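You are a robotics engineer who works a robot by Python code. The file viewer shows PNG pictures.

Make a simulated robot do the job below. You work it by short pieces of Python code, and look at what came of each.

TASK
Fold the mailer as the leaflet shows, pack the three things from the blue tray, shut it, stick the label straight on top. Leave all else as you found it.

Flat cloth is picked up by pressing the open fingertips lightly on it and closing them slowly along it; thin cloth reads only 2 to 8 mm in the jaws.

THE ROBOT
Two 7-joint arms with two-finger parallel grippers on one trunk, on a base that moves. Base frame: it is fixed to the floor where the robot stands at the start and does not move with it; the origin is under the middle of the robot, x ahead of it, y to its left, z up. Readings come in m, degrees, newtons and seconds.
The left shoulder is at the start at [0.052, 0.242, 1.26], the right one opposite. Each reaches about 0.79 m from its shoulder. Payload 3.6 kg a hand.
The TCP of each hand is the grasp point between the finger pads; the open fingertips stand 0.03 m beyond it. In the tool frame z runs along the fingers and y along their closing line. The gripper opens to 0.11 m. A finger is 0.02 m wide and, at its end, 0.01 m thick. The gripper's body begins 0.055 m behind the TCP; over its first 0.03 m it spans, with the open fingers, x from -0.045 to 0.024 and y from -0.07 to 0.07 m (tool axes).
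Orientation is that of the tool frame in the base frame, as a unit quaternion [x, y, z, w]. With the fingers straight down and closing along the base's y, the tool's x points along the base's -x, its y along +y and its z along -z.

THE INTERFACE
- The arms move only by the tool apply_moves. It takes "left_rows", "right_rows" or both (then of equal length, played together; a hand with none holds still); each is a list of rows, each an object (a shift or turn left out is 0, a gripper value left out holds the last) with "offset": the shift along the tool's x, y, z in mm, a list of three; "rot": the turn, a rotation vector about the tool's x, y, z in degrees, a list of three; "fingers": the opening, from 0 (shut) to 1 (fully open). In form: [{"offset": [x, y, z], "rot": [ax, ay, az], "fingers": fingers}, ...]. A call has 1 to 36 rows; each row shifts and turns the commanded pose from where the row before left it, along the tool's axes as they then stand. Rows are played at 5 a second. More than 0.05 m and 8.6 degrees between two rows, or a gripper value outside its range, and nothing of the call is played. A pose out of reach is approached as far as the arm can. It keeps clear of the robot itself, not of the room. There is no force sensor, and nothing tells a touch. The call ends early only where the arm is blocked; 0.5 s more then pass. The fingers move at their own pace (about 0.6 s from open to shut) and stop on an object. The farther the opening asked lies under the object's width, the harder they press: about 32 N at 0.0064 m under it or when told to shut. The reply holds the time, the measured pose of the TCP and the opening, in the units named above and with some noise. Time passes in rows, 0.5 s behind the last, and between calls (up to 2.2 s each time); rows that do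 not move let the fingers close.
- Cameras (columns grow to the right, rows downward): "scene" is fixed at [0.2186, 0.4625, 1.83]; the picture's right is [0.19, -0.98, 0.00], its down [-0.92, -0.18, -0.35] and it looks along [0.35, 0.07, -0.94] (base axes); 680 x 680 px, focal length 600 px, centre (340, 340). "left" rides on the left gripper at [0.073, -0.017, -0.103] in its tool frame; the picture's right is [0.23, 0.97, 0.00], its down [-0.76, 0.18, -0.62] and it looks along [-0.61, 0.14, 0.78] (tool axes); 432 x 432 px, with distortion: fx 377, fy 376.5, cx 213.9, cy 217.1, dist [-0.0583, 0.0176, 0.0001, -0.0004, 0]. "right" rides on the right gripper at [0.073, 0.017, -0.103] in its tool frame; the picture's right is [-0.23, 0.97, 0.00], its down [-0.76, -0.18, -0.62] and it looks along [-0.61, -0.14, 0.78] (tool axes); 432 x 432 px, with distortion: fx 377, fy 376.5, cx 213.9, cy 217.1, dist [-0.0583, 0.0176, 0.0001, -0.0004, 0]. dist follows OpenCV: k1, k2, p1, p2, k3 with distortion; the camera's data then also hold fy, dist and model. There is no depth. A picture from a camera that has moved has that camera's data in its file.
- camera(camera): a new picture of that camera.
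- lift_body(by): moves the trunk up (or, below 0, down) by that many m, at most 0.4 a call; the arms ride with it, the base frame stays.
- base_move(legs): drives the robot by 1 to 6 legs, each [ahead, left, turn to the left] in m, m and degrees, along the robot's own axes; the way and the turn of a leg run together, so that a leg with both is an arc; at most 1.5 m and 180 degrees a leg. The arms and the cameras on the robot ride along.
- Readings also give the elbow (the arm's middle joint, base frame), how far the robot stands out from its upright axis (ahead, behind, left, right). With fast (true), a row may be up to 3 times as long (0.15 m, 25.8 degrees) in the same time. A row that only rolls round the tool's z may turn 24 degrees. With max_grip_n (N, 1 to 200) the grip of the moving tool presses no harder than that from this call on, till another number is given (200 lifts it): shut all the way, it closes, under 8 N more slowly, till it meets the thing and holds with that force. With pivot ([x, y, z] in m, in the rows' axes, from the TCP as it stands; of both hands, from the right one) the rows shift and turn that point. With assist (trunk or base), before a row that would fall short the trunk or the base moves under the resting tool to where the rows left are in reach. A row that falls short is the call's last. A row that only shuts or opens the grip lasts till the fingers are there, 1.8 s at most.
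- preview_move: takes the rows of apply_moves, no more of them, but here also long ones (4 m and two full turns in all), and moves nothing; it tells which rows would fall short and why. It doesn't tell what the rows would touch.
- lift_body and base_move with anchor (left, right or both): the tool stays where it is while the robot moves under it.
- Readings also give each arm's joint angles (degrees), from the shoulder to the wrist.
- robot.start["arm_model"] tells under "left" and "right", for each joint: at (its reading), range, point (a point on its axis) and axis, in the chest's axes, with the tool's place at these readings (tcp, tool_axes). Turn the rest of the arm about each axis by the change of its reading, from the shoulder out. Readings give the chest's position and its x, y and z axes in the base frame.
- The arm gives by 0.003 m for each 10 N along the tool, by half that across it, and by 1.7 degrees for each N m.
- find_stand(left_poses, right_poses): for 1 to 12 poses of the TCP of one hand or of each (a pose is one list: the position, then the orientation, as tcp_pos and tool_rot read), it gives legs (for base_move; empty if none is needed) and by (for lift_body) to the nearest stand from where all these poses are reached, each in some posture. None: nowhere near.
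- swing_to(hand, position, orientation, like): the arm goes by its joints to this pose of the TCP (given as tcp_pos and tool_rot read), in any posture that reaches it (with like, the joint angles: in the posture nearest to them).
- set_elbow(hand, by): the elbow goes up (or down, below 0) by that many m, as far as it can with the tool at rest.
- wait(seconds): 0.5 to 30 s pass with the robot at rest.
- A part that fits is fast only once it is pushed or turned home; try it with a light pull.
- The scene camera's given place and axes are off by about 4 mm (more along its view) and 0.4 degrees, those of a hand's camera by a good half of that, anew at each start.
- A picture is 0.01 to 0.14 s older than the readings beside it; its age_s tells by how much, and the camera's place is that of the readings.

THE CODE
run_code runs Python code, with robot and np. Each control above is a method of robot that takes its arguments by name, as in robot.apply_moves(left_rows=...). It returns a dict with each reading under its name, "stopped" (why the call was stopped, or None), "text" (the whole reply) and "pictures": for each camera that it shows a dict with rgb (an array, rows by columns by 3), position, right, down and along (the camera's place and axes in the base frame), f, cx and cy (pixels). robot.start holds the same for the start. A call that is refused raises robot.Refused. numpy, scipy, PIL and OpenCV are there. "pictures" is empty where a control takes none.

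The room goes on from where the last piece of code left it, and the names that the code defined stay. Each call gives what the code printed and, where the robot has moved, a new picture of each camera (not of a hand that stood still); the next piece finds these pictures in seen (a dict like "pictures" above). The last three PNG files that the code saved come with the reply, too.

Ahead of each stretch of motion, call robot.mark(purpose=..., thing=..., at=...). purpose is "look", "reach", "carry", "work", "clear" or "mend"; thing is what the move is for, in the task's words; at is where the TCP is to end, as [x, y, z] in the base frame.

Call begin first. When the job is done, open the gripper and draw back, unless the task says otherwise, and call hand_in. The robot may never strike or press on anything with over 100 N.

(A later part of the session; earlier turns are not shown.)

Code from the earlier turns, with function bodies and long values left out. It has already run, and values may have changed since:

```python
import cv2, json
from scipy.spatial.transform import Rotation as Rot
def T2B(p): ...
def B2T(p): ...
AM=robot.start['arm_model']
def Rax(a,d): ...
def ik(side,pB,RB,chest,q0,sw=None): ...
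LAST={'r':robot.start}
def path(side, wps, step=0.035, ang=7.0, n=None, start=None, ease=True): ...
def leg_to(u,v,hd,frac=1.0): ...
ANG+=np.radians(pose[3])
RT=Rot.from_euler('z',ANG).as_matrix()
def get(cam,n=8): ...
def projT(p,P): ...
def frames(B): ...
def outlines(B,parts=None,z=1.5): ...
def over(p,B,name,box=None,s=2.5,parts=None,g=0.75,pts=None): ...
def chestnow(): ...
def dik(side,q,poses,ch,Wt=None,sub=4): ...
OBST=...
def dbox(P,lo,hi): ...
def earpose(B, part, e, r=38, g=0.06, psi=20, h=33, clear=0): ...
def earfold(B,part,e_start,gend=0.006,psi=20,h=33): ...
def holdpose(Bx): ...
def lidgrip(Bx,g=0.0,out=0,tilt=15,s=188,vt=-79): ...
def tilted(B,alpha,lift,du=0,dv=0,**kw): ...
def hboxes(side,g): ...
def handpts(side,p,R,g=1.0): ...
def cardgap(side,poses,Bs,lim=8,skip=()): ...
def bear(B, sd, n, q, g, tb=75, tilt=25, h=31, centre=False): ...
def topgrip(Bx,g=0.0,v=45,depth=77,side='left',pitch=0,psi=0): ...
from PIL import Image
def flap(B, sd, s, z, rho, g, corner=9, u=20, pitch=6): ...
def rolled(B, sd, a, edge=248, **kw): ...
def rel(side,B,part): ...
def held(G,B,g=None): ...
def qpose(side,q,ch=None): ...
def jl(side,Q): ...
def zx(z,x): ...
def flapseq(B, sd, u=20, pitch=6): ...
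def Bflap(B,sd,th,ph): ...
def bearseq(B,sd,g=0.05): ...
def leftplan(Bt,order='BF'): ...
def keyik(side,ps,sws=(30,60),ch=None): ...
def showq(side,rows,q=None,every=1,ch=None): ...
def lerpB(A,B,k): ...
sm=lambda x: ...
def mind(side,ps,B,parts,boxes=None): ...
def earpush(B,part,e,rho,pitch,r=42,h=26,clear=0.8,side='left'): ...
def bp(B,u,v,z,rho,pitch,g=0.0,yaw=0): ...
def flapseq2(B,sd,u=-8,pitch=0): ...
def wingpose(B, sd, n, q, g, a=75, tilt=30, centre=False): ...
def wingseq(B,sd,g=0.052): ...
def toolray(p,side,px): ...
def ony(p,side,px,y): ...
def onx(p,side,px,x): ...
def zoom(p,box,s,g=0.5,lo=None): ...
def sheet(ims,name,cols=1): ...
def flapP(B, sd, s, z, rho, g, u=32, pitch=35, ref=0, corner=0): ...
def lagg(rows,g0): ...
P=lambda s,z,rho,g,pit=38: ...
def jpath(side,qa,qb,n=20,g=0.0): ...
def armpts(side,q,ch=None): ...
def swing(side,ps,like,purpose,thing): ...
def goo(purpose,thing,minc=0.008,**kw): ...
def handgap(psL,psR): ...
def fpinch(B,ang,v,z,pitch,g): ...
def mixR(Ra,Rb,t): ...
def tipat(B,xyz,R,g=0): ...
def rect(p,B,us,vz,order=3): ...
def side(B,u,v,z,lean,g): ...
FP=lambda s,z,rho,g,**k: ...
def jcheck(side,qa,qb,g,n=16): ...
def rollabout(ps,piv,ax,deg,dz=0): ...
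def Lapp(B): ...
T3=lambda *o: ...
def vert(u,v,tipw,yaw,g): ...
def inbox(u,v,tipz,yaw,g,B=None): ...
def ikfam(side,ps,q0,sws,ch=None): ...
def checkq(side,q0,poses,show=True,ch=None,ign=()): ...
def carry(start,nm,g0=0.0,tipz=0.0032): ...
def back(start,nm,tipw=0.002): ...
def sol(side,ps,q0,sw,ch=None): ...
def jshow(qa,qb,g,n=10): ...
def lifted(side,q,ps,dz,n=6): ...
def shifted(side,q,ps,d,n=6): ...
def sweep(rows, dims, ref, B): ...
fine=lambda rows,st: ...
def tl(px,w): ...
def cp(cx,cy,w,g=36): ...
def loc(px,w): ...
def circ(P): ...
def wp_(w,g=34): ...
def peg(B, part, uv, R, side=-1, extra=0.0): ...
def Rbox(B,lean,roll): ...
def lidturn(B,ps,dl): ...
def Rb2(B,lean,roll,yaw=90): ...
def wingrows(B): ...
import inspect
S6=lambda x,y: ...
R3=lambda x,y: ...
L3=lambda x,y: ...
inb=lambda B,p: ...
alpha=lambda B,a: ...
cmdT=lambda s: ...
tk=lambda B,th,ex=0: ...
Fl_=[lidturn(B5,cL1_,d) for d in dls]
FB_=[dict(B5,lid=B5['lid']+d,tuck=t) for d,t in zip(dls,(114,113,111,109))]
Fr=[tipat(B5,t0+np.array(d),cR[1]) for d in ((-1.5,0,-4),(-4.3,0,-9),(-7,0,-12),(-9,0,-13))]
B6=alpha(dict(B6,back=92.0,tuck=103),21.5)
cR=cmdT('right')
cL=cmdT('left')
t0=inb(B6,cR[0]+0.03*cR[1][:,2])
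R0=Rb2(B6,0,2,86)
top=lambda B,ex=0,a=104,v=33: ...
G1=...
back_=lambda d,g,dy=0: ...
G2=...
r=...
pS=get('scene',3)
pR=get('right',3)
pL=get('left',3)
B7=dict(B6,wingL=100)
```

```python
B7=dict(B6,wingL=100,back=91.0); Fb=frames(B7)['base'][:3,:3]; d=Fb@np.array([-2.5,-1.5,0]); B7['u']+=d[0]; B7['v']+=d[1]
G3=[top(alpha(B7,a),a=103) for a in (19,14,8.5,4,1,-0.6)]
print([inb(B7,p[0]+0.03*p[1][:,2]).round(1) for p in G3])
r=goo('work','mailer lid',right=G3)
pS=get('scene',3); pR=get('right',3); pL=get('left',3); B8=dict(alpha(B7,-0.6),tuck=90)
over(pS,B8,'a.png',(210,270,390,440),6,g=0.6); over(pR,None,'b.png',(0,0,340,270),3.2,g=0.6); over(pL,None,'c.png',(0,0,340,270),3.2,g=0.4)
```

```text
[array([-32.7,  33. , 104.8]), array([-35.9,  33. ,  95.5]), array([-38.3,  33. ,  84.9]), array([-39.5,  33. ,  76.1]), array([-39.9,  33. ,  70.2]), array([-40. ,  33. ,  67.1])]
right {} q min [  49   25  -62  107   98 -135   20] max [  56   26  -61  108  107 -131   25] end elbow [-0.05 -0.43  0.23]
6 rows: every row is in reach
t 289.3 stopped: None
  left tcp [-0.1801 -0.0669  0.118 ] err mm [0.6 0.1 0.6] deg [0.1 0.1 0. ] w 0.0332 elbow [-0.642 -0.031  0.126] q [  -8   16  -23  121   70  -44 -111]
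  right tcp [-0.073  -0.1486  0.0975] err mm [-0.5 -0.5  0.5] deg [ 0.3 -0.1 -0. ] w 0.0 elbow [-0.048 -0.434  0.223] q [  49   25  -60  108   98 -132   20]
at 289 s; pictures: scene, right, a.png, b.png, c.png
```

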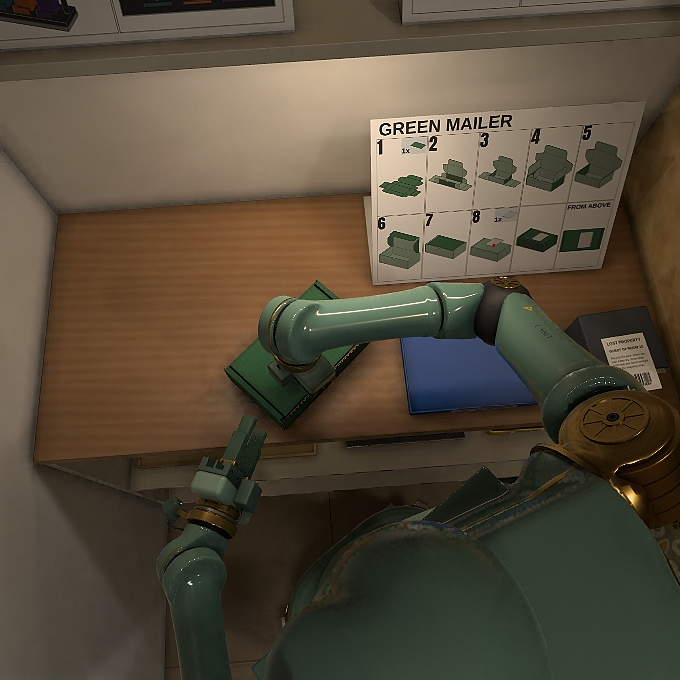

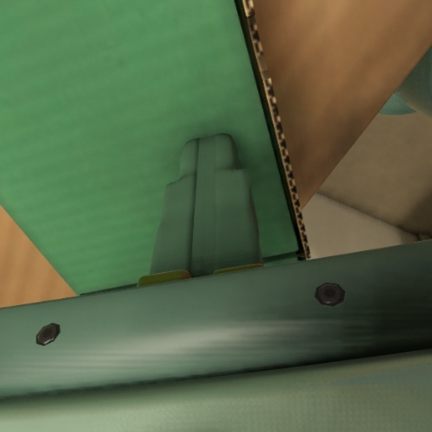

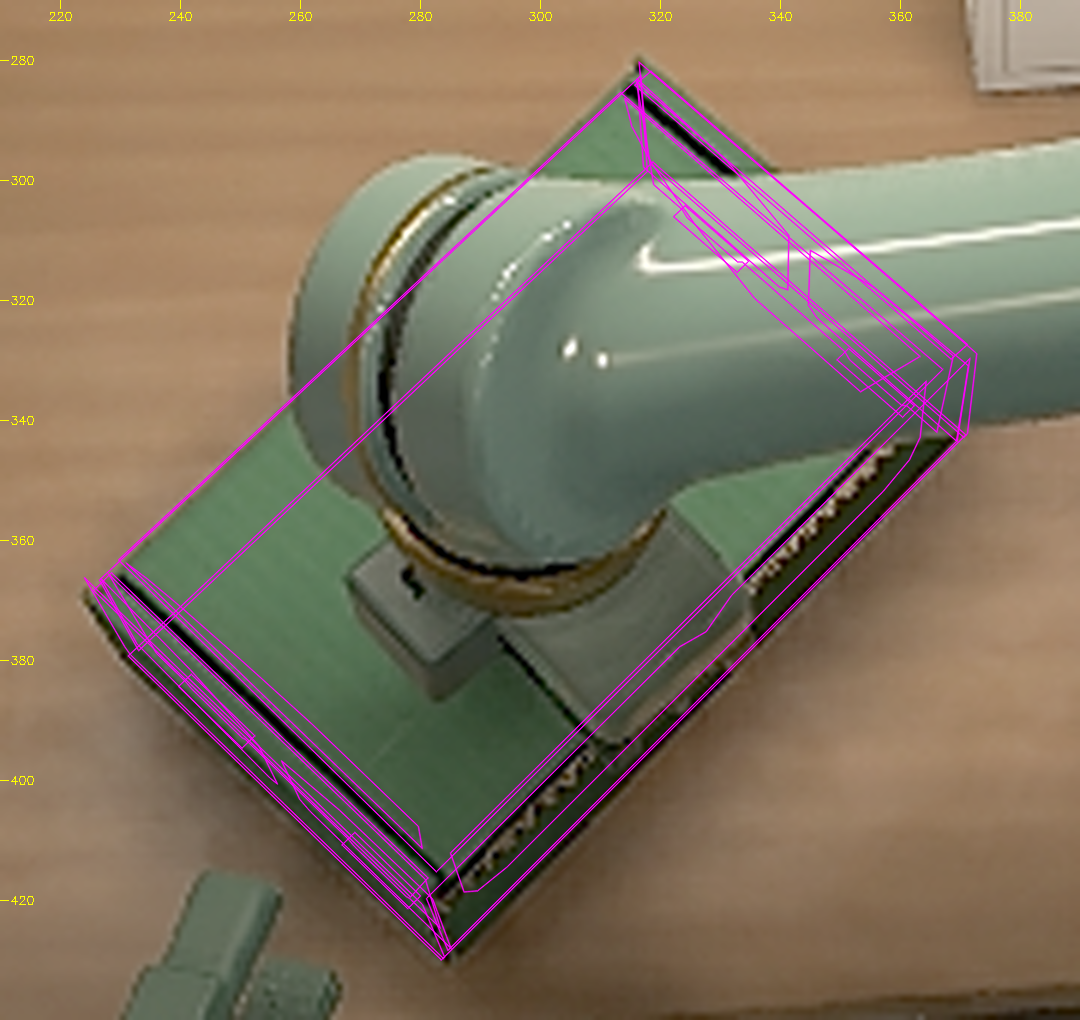

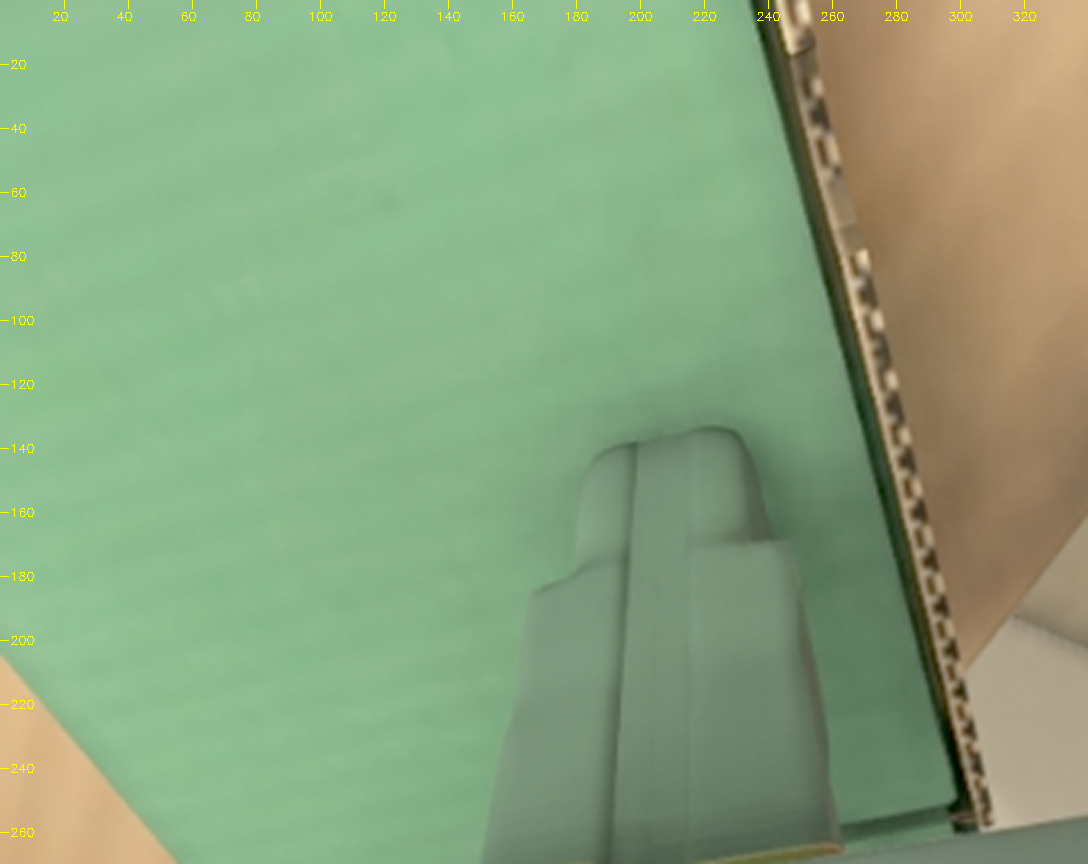

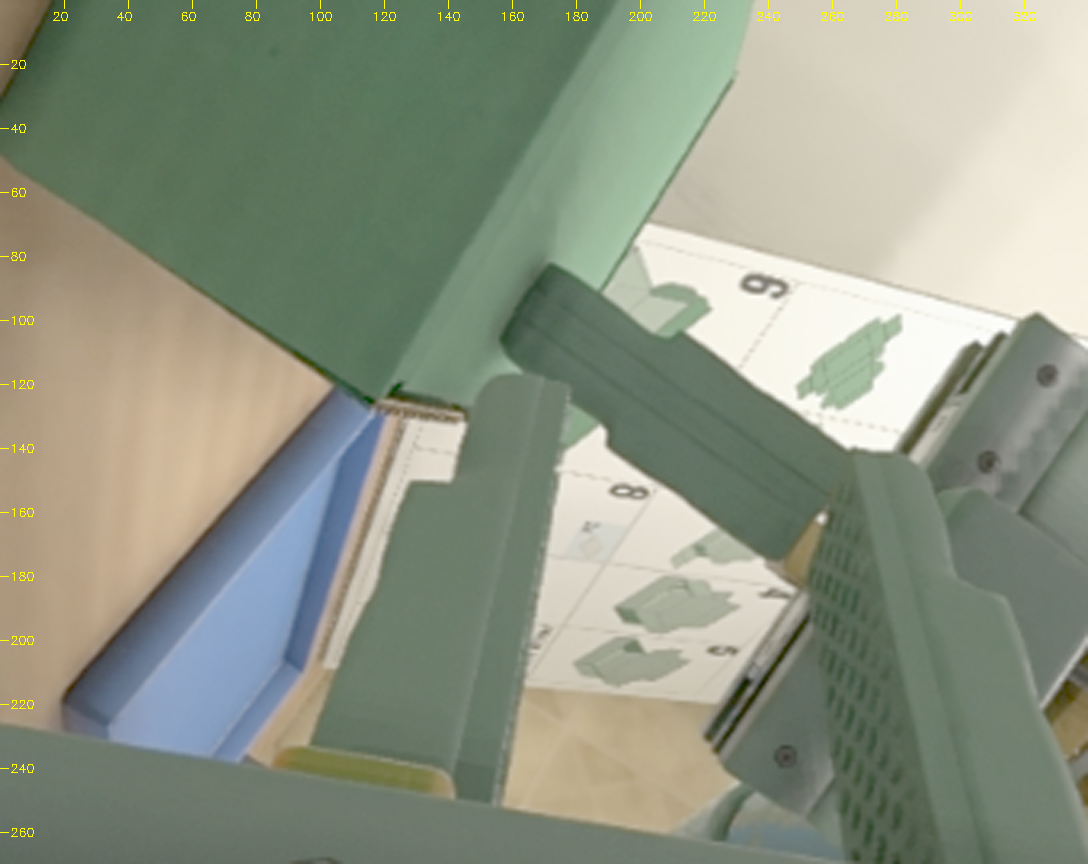

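```python
pS=get('scene',10)
zoom(pS,(415,190,625,280),5.2,0.8).save('a.png')
zoom(pS,(560,295,680,410),8,0.7).save('b.png')
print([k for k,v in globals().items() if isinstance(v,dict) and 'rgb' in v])
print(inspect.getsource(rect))
print({k:(np.array(v[0]).round(3).tolist(),np.array(v[1]).round(3).tolist()) for k,v in OBST.items()})
```

```text
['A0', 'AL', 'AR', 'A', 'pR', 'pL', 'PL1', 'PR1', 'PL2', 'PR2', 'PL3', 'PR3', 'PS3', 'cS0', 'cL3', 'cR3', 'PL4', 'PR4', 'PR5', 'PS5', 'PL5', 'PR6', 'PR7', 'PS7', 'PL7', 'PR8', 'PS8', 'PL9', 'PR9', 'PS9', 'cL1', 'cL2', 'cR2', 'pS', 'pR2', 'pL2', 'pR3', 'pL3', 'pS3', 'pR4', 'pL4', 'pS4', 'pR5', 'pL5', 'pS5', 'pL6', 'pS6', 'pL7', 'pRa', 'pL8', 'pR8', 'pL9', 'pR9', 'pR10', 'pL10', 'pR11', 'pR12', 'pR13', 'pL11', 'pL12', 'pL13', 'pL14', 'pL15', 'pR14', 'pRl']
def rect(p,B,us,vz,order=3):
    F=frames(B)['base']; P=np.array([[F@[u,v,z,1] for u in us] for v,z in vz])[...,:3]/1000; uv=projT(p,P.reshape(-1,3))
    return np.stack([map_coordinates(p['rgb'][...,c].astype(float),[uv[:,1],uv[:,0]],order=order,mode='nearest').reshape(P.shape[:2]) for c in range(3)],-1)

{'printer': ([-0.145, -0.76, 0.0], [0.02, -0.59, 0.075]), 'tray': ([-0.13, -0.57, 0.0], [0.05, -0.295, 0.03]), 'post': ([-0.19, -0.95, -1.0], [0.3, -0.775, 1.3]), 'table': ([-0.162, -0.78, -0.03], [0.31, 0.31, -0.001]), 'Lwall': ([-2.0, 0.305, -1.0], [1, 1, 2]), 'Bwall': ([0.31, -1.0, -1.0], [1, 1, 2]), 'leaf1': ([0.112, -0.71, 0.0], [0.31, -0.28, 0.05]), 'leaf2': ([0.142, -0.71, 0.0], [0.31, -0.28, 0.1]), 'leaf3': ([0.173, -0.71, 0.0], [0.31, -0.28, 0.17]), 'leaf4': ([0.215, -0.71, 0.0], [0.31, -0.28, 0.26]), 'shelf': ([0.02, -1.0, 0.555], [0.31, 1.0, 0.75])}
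at 289 s; pictures: a.png, b.png
```

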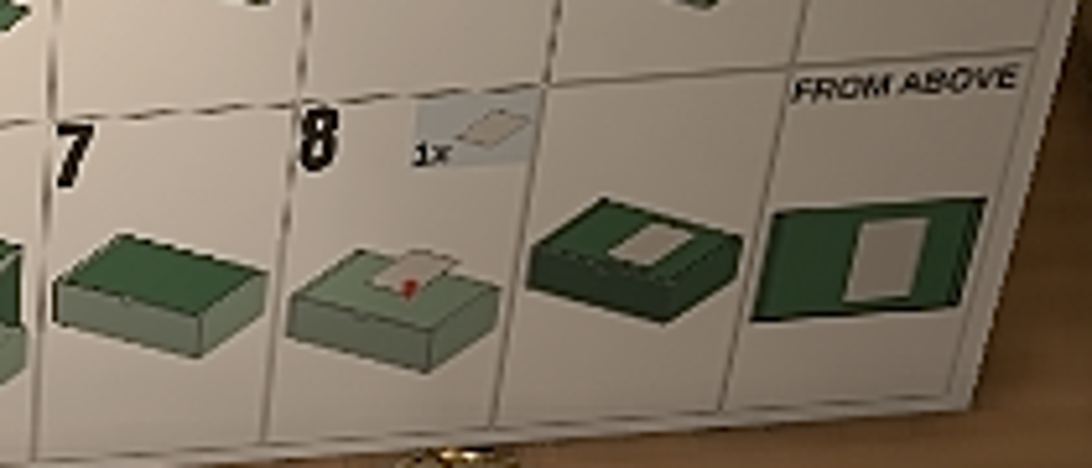

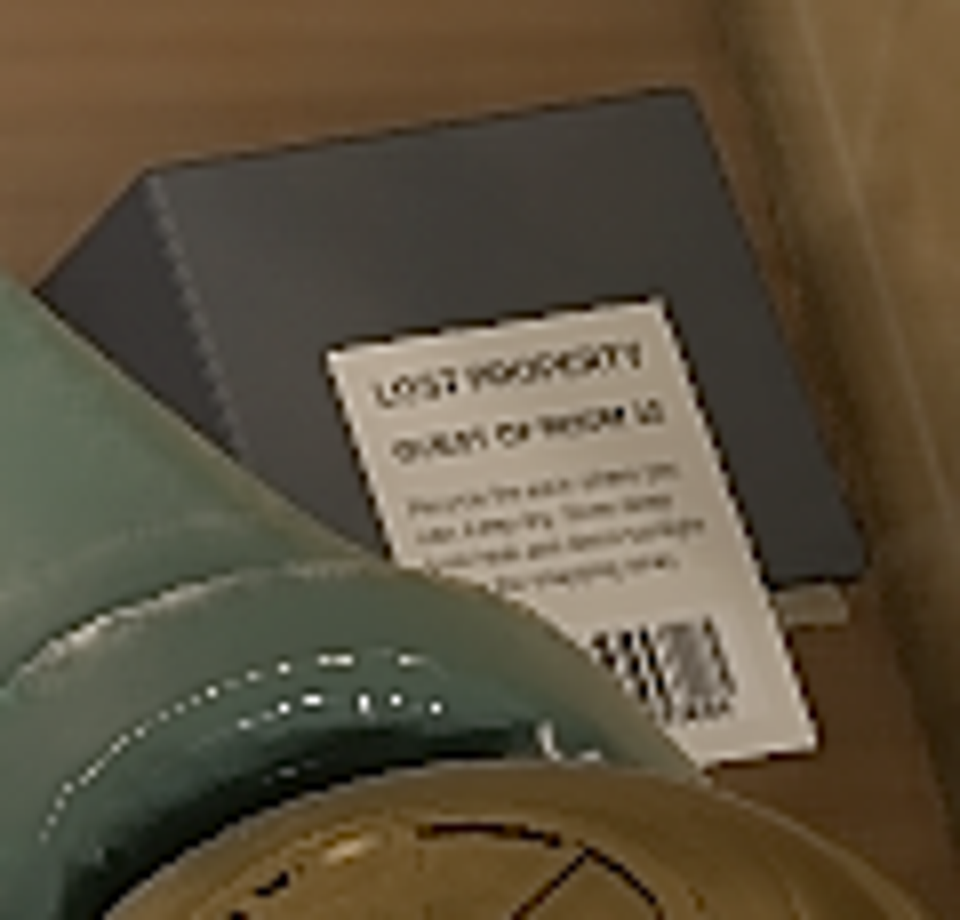

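```python
src=np.float32([(775,213),(986,197),(961,306),(751,322)]); dst=np.float32([(109,65.5),(-109,65.5),(-109,-65.5),(109,-65.5)])
H_=cv2.getPerspectiveTransform(src,dst); q=cv2.perspectiveTransform(np.float32([[(862,223),(930,218),(912,297),(843,303)]]),H_)[0]; print(q.round(1),q.mean(0))
# rectified crop
s2=src/5.2+np.float32([415,190])-0.5; H2=cv2.getPerspectiveTransform(s2,np.float32([(100,100),(100+218*3,100),(100+218*3,100+131*3),(100,100+131*3)]))
im=cv2.warpPerspective(pS['rgb'],H2,(860,600),flags=cv2.INTER_CUBIC); Image.fromarray((255*(im/255.)**0.7).astype(np.uint8)).save('a.png')
ims=[]
for nm in ['cS0','cL1','cR2','cL2','cL3','cR3','AR','A0']:
    p=globals()[nm]; c=projT(p,np.array([[-0.1,-0.68,0.07]]))[0]; print(nm,c.round(),B2T(p['position']).round(2))
for nm in ['cS0','cL1','cR2']:
    p=globals()[nm]; c=projT(p,np.array([[-0.08,-0.68,0.05]]))[0]; h=p['rgb'].shape[0]; x0=int(np.clip(c[0]-65,0,h-130)); y0=int(np.clip(c[1]-65,0,h-130)); ims.append(zoom(p,(x0,y0,x0+130,y0+130),4.5,0.6))
sheet(ims,'b.png',2)
```

```text
[[ 15.2  45.3]
 [-55.1  45.1]
 [-55.  -49.9]
 [ 16.4 -50.8]] [-19.6376  -2.5626]
cS0 [634. 369.] [-0.36 -0.19  0.99]
cL1 [163. 191.] [-0.31 -0.52  0.22]
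cR2 [-24. 116.] [-0.24 -0.61  0.27]
cL2 [-294.   79.] [-0.21 -0.32  0.22]
cL3 [-2.2708e+08 -8.0679e+07] [-0.15  0.    0.22]
cR3 [313607. 513983.] [-0.08 -0.28  0.27]
AR [242. 301.] [-0.33 -0.58  0.27]
A0 [624. 368.] [-0.36 -0.2   1.  ]
at 289 s; pictures: a.png, b.png
```

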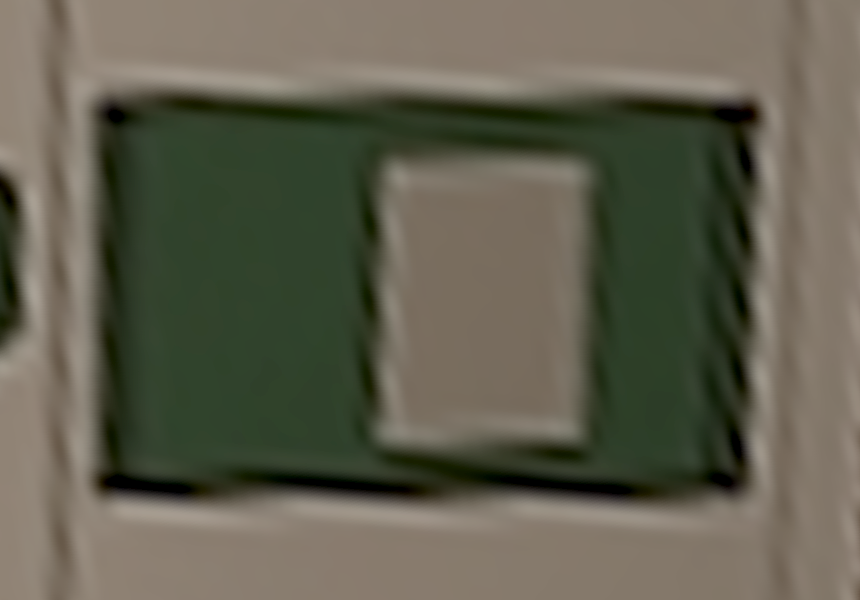

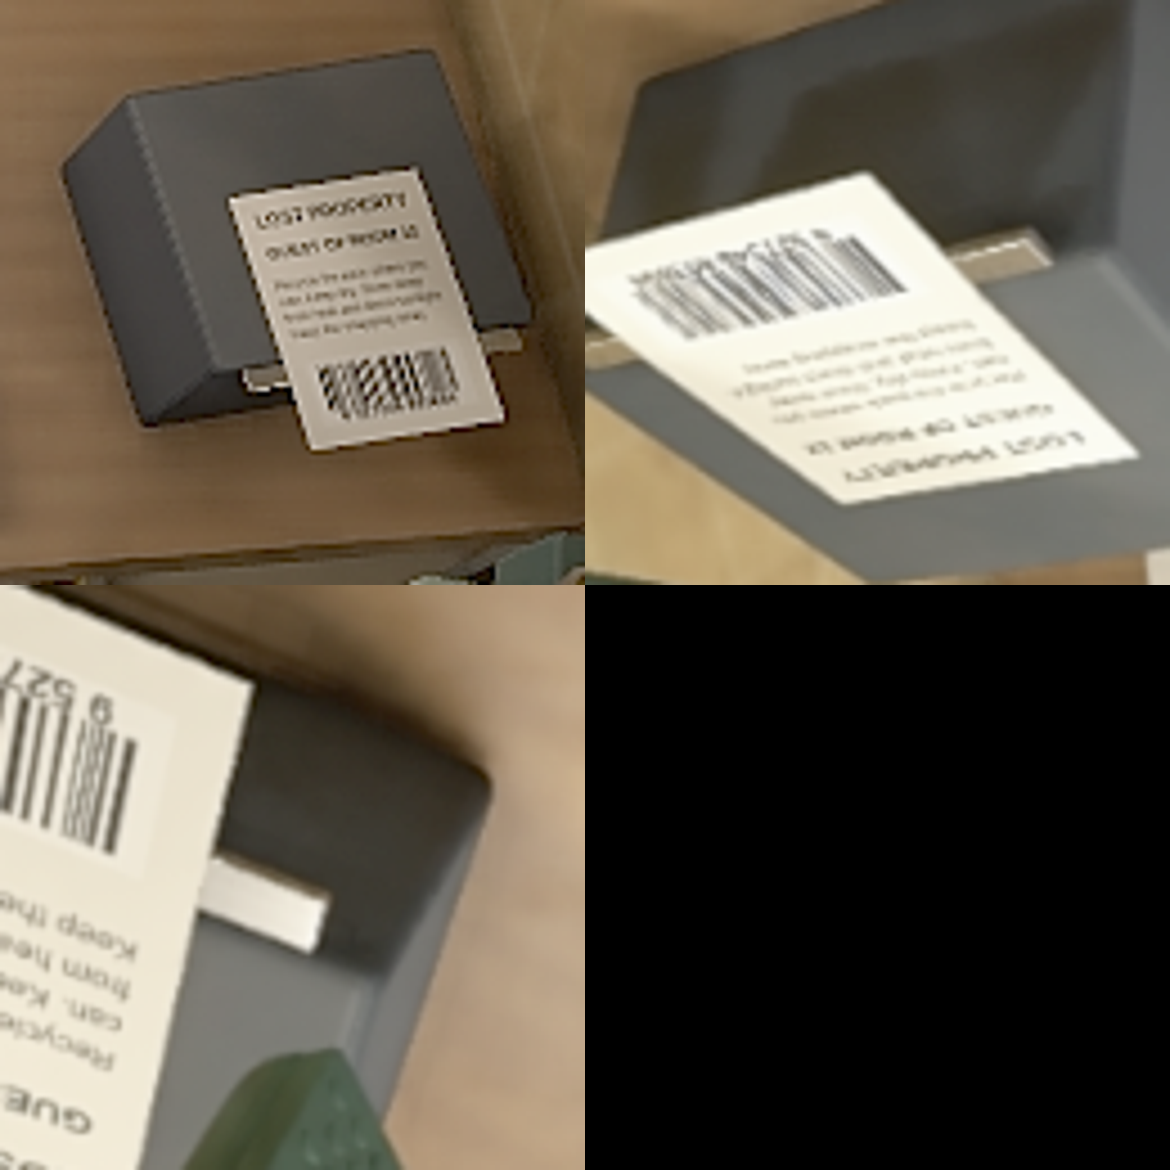

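```python
pL=get('left',8); pR=get('right',8)
over(pL,None,'a.png',(100,0,250,150),7,g=0.45); over(pL,B8,'b.png',(100,0,250,150),7,g=0.45,parts=['lid','spL','front','spR']); over(pR,None,'c.png',(230,180,330,280),9,g=0.5)
```

```text
at 289 s; pictures: a.png, b.png, c.png
```

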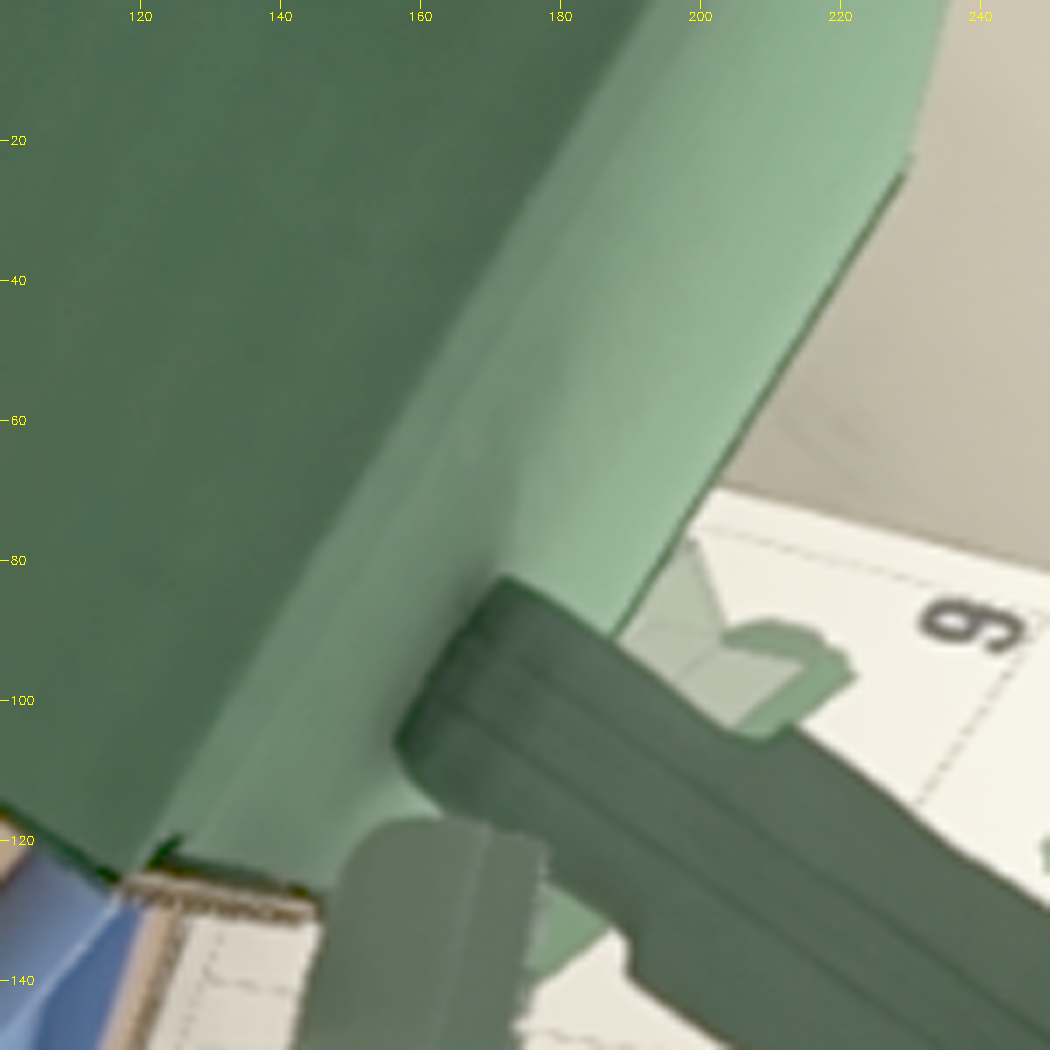

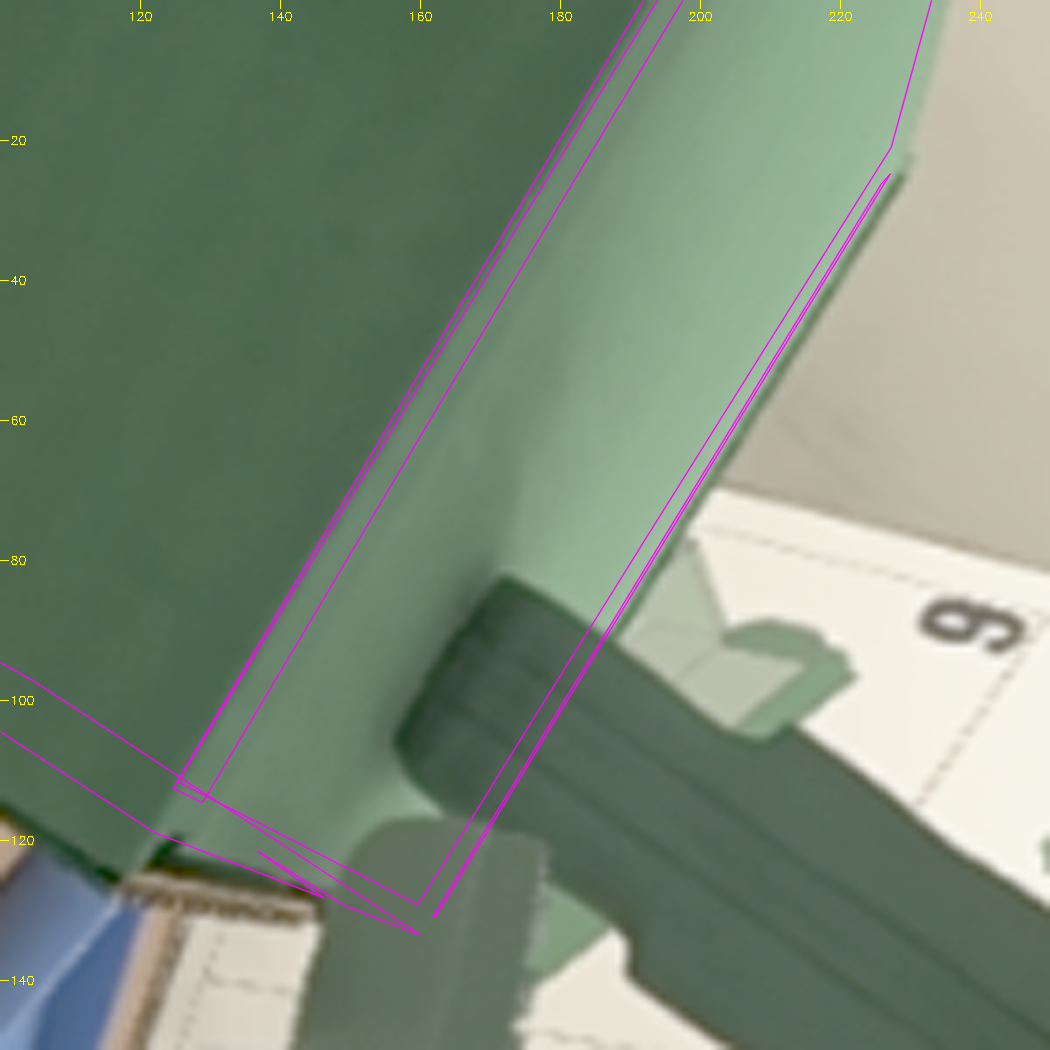

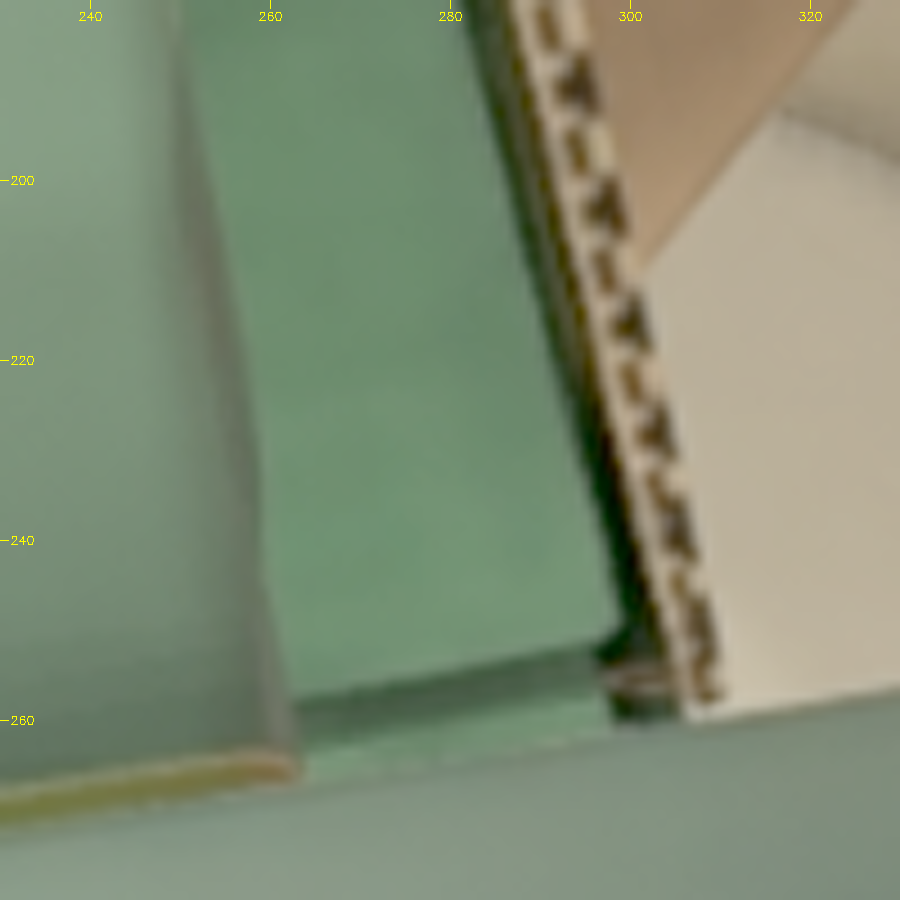

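```python
def horiz(yaw,tilt,up):
    z=Rax('z',yaw)@np.array([np.cos(np.radians(tilt)),0,-np.sin(np.radians(tilt))]); y=up*(Rax('z',yaw)@np.array([np.sin(np.radians(tilt)),0,np.cos(np.radians(tilt))])); return np.c_[np.cross(y,z),y,z]
LF=np.array([-0.1393,-0.6783,0.074]); DEP=0.018
def lgrasp(up,back=0,g=0.2): R=horiz(4.2,0,up); return (LF+(DEP-0.03-back)*R[:,2],R,g)
def lplace(B,up,tilt=12,h=0.0,g=0.0,uc=-2,vc=-20):
    R=horiz(B['yaw'],tilt,up); far=(frames(B)['base']@[uc+47.5,vc,69.5,1])[:3]/1000+[0,0,h]; return (far-(0.095-DEP+0.03)*R[:,2],R,g)
print(LAST['r']['right_joint angles'])
for up in (1,-1):
    print('up',up); print(' grasp'); keyik('right',lgrasp(up),(0,20,40,60)); print(' place'); keyik('right',lplace(B8,up),(20,40,60))
```

```text
[49.1, 25.2, -60.3, 107.7, 98.4, -131.6, 20.0]
up 1
 grasp
    sw 0 []
    sw 20 []
    sw 40 []
    sw 60 []
 place
    sw 20 [([-13, 25, -32, 122, 116, 40, -34], -0.6), ([-13, 24, -31, 122, -43, -40, 166], -0.6)]
    sw 40 [([0, 37, -49, 122, 108, 58, -24], -0.61)]
    sw 60 [([19, 46, -73, 122, 104, 76, -18], -0.6)]
up -1
 grasp
    sw 0 []
    sw 20 []
    sw 40 []
    sw 60 []
 place
    sw 20 [([-13, 25, -32, 122, -43, -40, -13], -0.6), ([-13, 25, -32, 122, 116, 40, 146], -0.6)]
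    sw 40 [([0, 38, -50, 122, -41, -58, 7], -0.61), ([0, 37, -49, 122, 108, 58, 156], -0.61)]
    sw 60 [([19, 46, -73, 122, -33, -76, 25], -0.6), ([19, 46, -73, 122, 104, 76, 162], -0.6), ([7, 41, -58, 122, -38, -65, 14], -0.61)]
at 289 s; pictures: none, as the robot has not moved
```

```python
rg=np.array(AM['right']['range']); rng=np.random.default_rng(0)
def allik(side,ps,ch=None,sws=(-40,-20,0,20,40,60,80),n=8):
    ch=ch or chestnow(); o=[]
    for sw in sws:
        for k in range(n):
            q0=rng.uniform(rg[:,0]*0.7,rg[:,1]*0.7); q0[3]=100
            q,e,P,s=ik(side,T2B(ps[0]),RT@ps[1],ch,q0,sw)
            if e<0.5 and not any(np.abs(q-x[0]).max()<12 for x in o): o.append((q,s,B2T(P[3])))
    for q,s,E in o: print('   ',q.round().astype(int),'sw',round(s),'E',E.round(2))
for up in (1,-1): print(up); allik('right',lgrasp(up))
P7=lambda ps:[float(x) for x in np.r_[T2B(ps[0]),Rot.from_matrix(RT@ps[1]).as_quat()]]
for up in (1,-1): print(robot.find_stand(right_poses=[P7(lgrasp(up)),P7(lgrasp(up,0.05)),P7(lplace(B8,up))])['text'])
```

```text
1
    [-42  68 -64 102  25 164  -6] sw -137 E [-0.2  -0.75  0.32]
    [-40 -23  66 102 -53  62 134] sw 76 E [-0.51 -0.5   0.21]
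    [ -58  -10   41  102 -164  -54  -45] sw 106 E [-0.53 -0.59  0.27]
    [ -42   68  -64  102   -7 -164  -37] sw -137 E [-0.2  -0.75  0.32]
    [-40 -23  66 102 161 -62 -13] sw 77 E [-0.51 -0.5   0.21]
    [ 138  112  116  102   -7 -164  -37] sw -137 E [-0.2  -0.75  0.32]
    [  22   -3  147  102  152 -159   66] sw -11 E [-0.23 -0.43  0.12]
    [  16  -10  139  102  141 -137   49] sw 0 E [-0.28 -0.41  0.12]
    [  -2  -23  114  102  138 -102   25] sw 29 E [-0.38 -0.41  0.13]
    [138 112 116 102  25 164  -6] sw -137 E [-0.2  -0.75  0.32]
-1
    [  22   -3  147  102  152 -159 -114] sw -11 E [-0.23 -0.43  0.12]
    [ -58  -10   41  102 -164  -54  135] sw 106 E [-0.53 -0.59  0.27]
    [-40 -23  66 102 -52  62 -46] sw 77 E [-0.51 -0.5   0.21]
    [-40 -23  66 102 161 -62 167] sw 77 E [-0.51 -0.5   0.21]
    [ -53   66  -49  102   35  148 -172] sw -144 E [-0.23 -0.76  0.33]
    [ -42   69  -63  102   -7 -164  143] sw -137 E [-0.2  -0.75  0.32]
    [ 127  114  131  102   35  148 -172] sw -144 E [-0.23 -0.76  0.33]
    [  16  -10  139  102  141 -137 -131] sw 0 E [-0.27 -0.41  0.12]
    [   4  -20  122  102 -115  111  -41] sw 20 E [-0.35 -0.41  0.13]
    [  -2  -23  114  102  138 -102 -155] sw 29 E [-0.38 -0.41  0.13]
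legs: []
by: 0.0
legs: []
by: 0.0
at 289 s; pictures: scene
```

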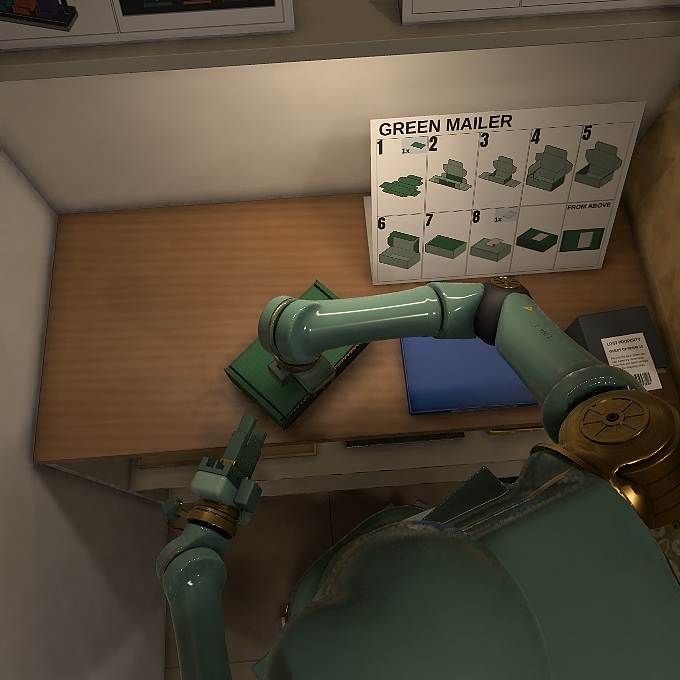

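```python
print('start in T',B2T(np.zeros(3)).round(3),np.degrees(ANG),LAST['r']['robot x, y, heading'])
x_,y_,h_=LAST['r']['robot x, y, heading']; print(B2T(np.array([x_,y_,0])).round(3),h_-np.degrees(ANG))
def chestat(u,v,hd):
    x,y,h=LAST['r']['robot x, y, heading']; pc,Rc=chestnow(); D=Rax('z',hd+np.degrees(ANG)-h); t=T2B([u,v,0]); return (np.r_[t[:2],0]+D@(pc-[x,y,0]),D@Rc)
def ridden(ps,u,v,hd):
    x,y,h=LAST['r']['robot x, y, heading']; D=Rax('z',hd+np.degrees(ANG)-h); t=T2B([u,v,0]); return (B2T(np.r_[t[:2],0]+D@(T2B(ps[0])-[x,y,0])),RT.T@D@RT@ps[1],*ps[2:])
for st in ((-0.56,-0.34,10),(-0.60,-0.36,5),(-0.62,-0.38,0),(-0.64,-0.40,10)):
    ch=chestat(*st); print(st,leg_to(*st))
    for up in (-1,1):
        print(' up',up,'grasp'); keyik('right',lgrasp(up),(10,30),ch); print('  place'); keyik('right',lplace(B8,up),(30,),ch)
```

```text
start in T [-0.698 -0.584 -0.831] 15.52455840155318 [0.1455, 0.3393, 49.9]
[-0.467 -0.296 -0.831] 34.37544159844682
(-0.56, -0.34, 10) [-0.10360539488183128, -0.005898975971122213, -24.37544159844682]
 up -1 grasp
    sw 10 [([-17, -14, 43, 110, -89, 46, -22], -0.53), ([-24, -6, 33, 110, 124, -33, 172], -0.58), ([-24, -6, 34, 110, -74, 34, -25], -0.57)]
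    sw 30 [([-26, -2, 29, 110, -63, 28, -30], -0.6), ([-26, -3, 30, 110, 130, -29, 166], -0.59), ([-29, 4, 24, 110, -46, 22, -40], -0.63)]
  place
    sw 30 [([27, 10, -54, 87, -23, -29, -27], -0.57), ([27, 10, -54, 87, 142, 29, 138], -0.58)]
 up 1 grasp
    sw 10 [([-16, -15, 44, 110, 114, -47, 3], -0.52), ([-17, -14, 43, 110, -89, 46, 158], -0.53)]
    sw 30 [([-26, -3, 30, 110, 130, -29, -14], -0.59), ([-26, -2, 29, 110, -62, 28, 150], -0.6)]
  place
    sw 30 [([27, 10, -54, 87, 142, 29, -42], -0.58), ([26, 9, -54, 87, -23, -29, 152], -0.57)]
(-0.6, -0.36, 5) [-0.14849320927558424, -0.01586249781937152, -29.37544159844682]
 up -1 grasp
    sw 10 [([-15, -3, 23, 106, -80, 26, -18], -0.6), ([-16, 0, 21, 105, 116, -23, 172], -0.61)]
    sw 30 [([-20, 13, 10, 106, -23, 11, -57], -0.68), ([-21, 17, 7, 106, -164, -10, 98], -0.7), ([-20, 11, 12, 105, 149, -12, 141], -0.67), ([-21, 16, 7, 106, 5, 10, -83], -0.7)]
  place
    sw 30 [([35, 0, -56, 70, -23, -20, -31], -0.56), ([35, 0, -56, 70, 146, 20, 140], -0.56)]
 up 1 grasp
    sw 10 [([-15, -3, 24, 105, -82, 27, 162], -0.6)]
    sw 30 [([-20, 15, 9, 105, -7, 10, 109], -0.69), ([-20, 11, 11, 105, -31, 11, 130], -0.67), ([-21, 17, 7, 105, -164, -11, -82], -0.7), ([-21, 21, 3, 105, -138, -13, -104], -0.72)]
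  place
    sw 30 [([35, 0, -56, 70, 146, 20, -40], -0.56), ([35, -1, -55, 70, -23, -20, 149], -0.56)]
(-0.62, -0.38, 0) [-0.1736577939574949, -0.03581235411645085, -34.37544159844682]
 up -1 grasp
    sw 10 [([-10, 3, 10, 101, 113, -16, 170], -0.64), ([-10, 3, 10, 102, -75, 16, -18], -0.65), ([-11, 13, 1, 102, -16, 6, -64], -0.69)]
    sw 30 [([-11, 21, -6, 102, -122, -10, 56], -0.73), ([-11, 13, 1, 102, 164, -7, 122], -0.69), ([-11, 17, -2, 102, 22, 7, -100], -0.71)]
  place
    sw 30 [([42, -11, -58, 52, -36, -12, -22], -0.54), ([42, -11, -58, 51, 138, 12, 153], -0.54)]
 up 1 grasp
    sw 10 [([-11, 7, 7, 101, -63, 12, 156], -0.66)]
    sw 30 [([-11, 19, -4, 101, 44, 9, 59], -0.72), ([-11, 17, -2, 101, 23, 7, 79], -0.71), ([-11, 19, -4, 101, -135, -8, -114], -0.72)]
  place
    sw 30 [([42, -11, -58, 51, 138, 12, -26], -0.54), ([42, -12, -57, 51, -35, -11, 157], -0.54)]
(-0.64, -0.4, 10) [-0.20107343760838672, -0.03143683455148591, -24.37544159844682]
 up -1 grasp
    sw 10 [([-14, -1, 19, 105, 116, -16, 167], -0.65), ([-14, -1, 19, 105, -71, 16, -21], -0.65), ([-16, 6, 13, 105, -36, 8, -48], -0.68)]
    sw 30 [([-18, 16, 4, 105, -123, -11, 56], -0.73), ([-17, 8, 11, 105, 164, -7, 121], -0.69), ([-18, 12, 8, 105, 26, 8, -105], -0.71)]
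  place
    sw 30 [([41, -5, -52, 57, -34, -16, -21], -0.55), ([41, -4, -52, 57, 138, 16, 151], -0.55)]
 up 1 grasp
    sw 10 [([-16, 4, 15, 105, -54, 11, 147], -0.67)]
    sw 30 [([-18, 15, 6, 105, 45, 10, 57], -0.73), ([-18, 13, 7, 105, 29, 8, 72], -0.72), ([-18, 14, 6, 105, -134, -9, -115], -0.72), ([-18, 23, -1, 105, 69, 19, 34], -0.76)]
  place
    sw 30 [([41, -4, -52, 57, 138, 16, -28], -0.55), ([41, -5, -52, 57, -34, -16, 158], -0.55)]
at 289 s; pictures: none, as the robot has not moved
```

```python
cR=cmdT('right'); cL=cmdT('left'); qR0=LAST['r']['right_joint angles']; qL0=LAST['r']['left_joint angles']
def route(st,Rup,verbose=False,up=-1):
    ch=chestat(*st); q=dik('right',qR0,Rup,chestnow())[-1][0]; s0=ridden(Rup[-1],*st)
    pre=lgrasp(up,0.06,0.25); mid=(np.array([-0.19,-0.52,0.16]),mixR(s0[1],pre[1],0.62),0.15)
    A_=path('right',[mid,pre,lgrasp(up,0.035,0.25)],start=s0,step=0.04); G_=path('right',[lgrasp(up,0,0.25)],start=A_[-1],step=0.01)
    g=lgrasp(up,0,0); pl=lplace(B8,up,h=0.0); ph=lplace(B8,up,h=0.03)
    C_=path('right',[(g[0]+[-0.02,0,0.025],g[1],0),(np.array([-0.17,-0.5,0.15]),mixR(g[1],pl[1],0.5),0),(ph[0]-0.03*ph[1][:,2]+[0,0,0.005],ph[1],0),pl],start=g,step=0.04)
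    allp=A_+G_+C_; o=dik('right',q,allp,ch); Q=np.array([x[0] for x in o]); dq=np.abs(np.diff(np.vstack([q,Q]),axis=0))
    print(st,'start',s0[0].round(2),'n',len(A_),len(G_),len(C_),'max dq',dq.max(0).round(0),'sum',dq.sum().round())
    i=len(A_)+len(G_)-1; print('   grasp',Q[i].round(0),o[i][1].round(2),' place',Q[-1].round(0),o[-1][1].round(2)); checkq('right',q,allp,ch=ch)
    if verbose:
        for p,x in zip(allp,o): print(p[0].round(3),x[0].round(0),x[1].round(2))
Rup=path('right',[(cR[0]+[0,0,0.03],cR[1],0),(cR[0]+[-0.03,-0.05,0.07],Rax('y',-15)@cR[1],0)],start=cR,step=0.04)
for st in ((-0.56,-0.34,10),(-0.58,-0.38,10),(-0.60,-0.36,5),(-0.57,-0.36,0),(-0.62,-0.38,0),(-0.64,-0.40,10),(-0.58,-0.44,10),(-0.6,-0.44,20)): route(st,Rup)
```

```text
(-0.56, -0.34, 10) start [-0.19 -0.4   0.17] n 15 5 17 max dq [ 4.  7.  7. 10. 18.  8. 13.] sum 828.0
   grasp [  42.   72. -115.  110.  -38. -106.   87.] [-0.35 -0.84  0.32]  place [  66.   15. -109.   87.  -19.  -59.   39.] [-0.2  -0.58  0.27]
  n 37 {'tray': (0.027, 36, 17), 'post': (0.001, 29, 5), 'table': (0.043, 36, 14)} lim (4, -7) end [  66   15 -109   87  -19  -59   39] sw 90 E [-0.2  -0.58  0.27]
(-0.58, -0.38, 10) start [-0.21 -0.44  0.17] n 16 5 17 max dq [ 4.  6.  7.  9. 16.  7. 11.] sum 773.0
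   grasp [  47.   66. -117.  110.  -33. -107.   82.] [-0.35 -0.86  0.31]  place [  70.    6. -114.   76.  -17.  -57.   45.] [-0.21 -0.57  0.28]
  n 38 {'tray': (0.027, 37, 17), 'post': (-0.005, 30, 5), 'table': (0.043, 37, 14)} lim (4, -2) end [  70    6 -114   76  -17  -57   45] sw 95 E [-0.21 -0.57  0.28]
(-0.6, -0.36, 5) start [-0.23 -0.45  0.17] n 16 5 17 max dq [ 4.  7.  5. 10. 16.  8. 12.] sum 799.0
   grasp [  42.   66. -102.  106.  -43.  -89.   75.] [-0.42 -0.86  0.3 ]  place [  64.    5. -103.   70.  -27.  -43.   35.] [-0.26 -0.57  0.26]
  n 38 {'tray': (0.027, 37, 17), 'post': (0.028, 0, 5), 'table': (0.043, 37, 14)} lim (4, 2) end [  64    5 -103   70  -27  -43   35] sw 84 E [-0.26 -0.57  0.26]
(-0.57, -0.36, 0) start [-0.21 -0.49  0.17] n 16 5 17 max dq [ 4.  7.  7. 10. 16.  9. 11.] sum 779.0
   grasp [  49.   62. -112.  107.  -42.  -91.   74.] [-0.41 -0.87  0.3 ]  place [  66.   -1. -110.   71.  -24.  -47.   39.] [-0.25 -0.57  0.27]
  n 38 {'tray': (0.027, 37, 17), 'post': (0.017, 0, 5), 'table': (0.043, 37, 14)} lim (4, 2) end [  66   -1 -110   71  -24  -47   39] sw 89 E [-0.25 -0.57  0.27]
(-0.62, -0.38, 0) start [-0.26 -0.51  0.17] n 16 5 17 max dq [ 4.  7.  5. 12. 16.  9. 11.] sum 798.0
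   grasp [  45.   57. -100.  102.  -44.  -80.   67.] [-0.45 -0.87  0.28]  place [  63.   -8. -103.   51.  -36.  -32.   40.] [-0.31 -0.55  0.26]
  n 38 {'tray': (0.027, 37, 17), 'table': (0.043, 37, 14)} lim (4, 10) end [  63   -8 -103   51  -36  -32   40] sw 83 E [-0.31 -0.55  0.26]
(-0.64, -0.4, 10) start [-0.27 -0.46  0.17] n 16 5 17 max dq [ 4.  6.  5. 11. 15.  7. 11.] sum 791.0
   grasp [ 40.  63. -98. 105. -37. -91.  72.] [-0.41 -0.88  0.29]  place [  65.    1. -102.   57.  -30.  -38.   39.] [-0.29 -0.56  0.26]
  n 38 {'tray': (0.027, 37, 17), 'post': (0.031, 0, 5), 'table': (0.043, 37, 14)} lim (4, 7) end [  65    1 -102   57  -30  -38   39] sw 86 E [-0.29 -0.56  0.26]
(-0.58, -0.44, 10) start [-0.21 -0.5   0.17] n 16 5 17 max dq [ 5.  6. 10. 11. 14.  8.  8.] sum 713.0
   grasp [  58.   54. -130.  113.  -15. -123.   86.] [-0.3  -0.88  0.29]  place [  77.  -10. -130.   62.   -5.  -58.   58.] [-0.22 -0.54  0.32]
  n 38 {'tray': (0.027, 37, 17), 'post': (-0.043, 28, 5), 'table': (0.043, 37, 14)} lim (4, 3) end [  77  -10 -130   62   -5  -58   58] sw 114 E [-0.22 -0.54  0.32]
(-0.6, -0.44, 20) start [-0.22 -0.44  0.17] n 16 5 17 max dq [ 6.  6.  9. 10. 14.  8. 10.] sum 747.0
   grasp [  47.   64. -122.  114.  -15. -127.   91.] [-0.28 -0.87  0.3 ]  place [  76.    4. -123.   71.   -6.  -64.   56.] [-0.19 -0.55  0.31]
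  n 38 {'tray': (0.027, 37, 17), 'post': (-0.049, 28, 5), 'table': (0.043, 37, 14)} lim (4, -1) end [  76    4 -123   71   -6  -64   56] sw 109 E [-0.19 -0.55  0.31]
at 289 s; pictures: none, as the robot has not moved
```

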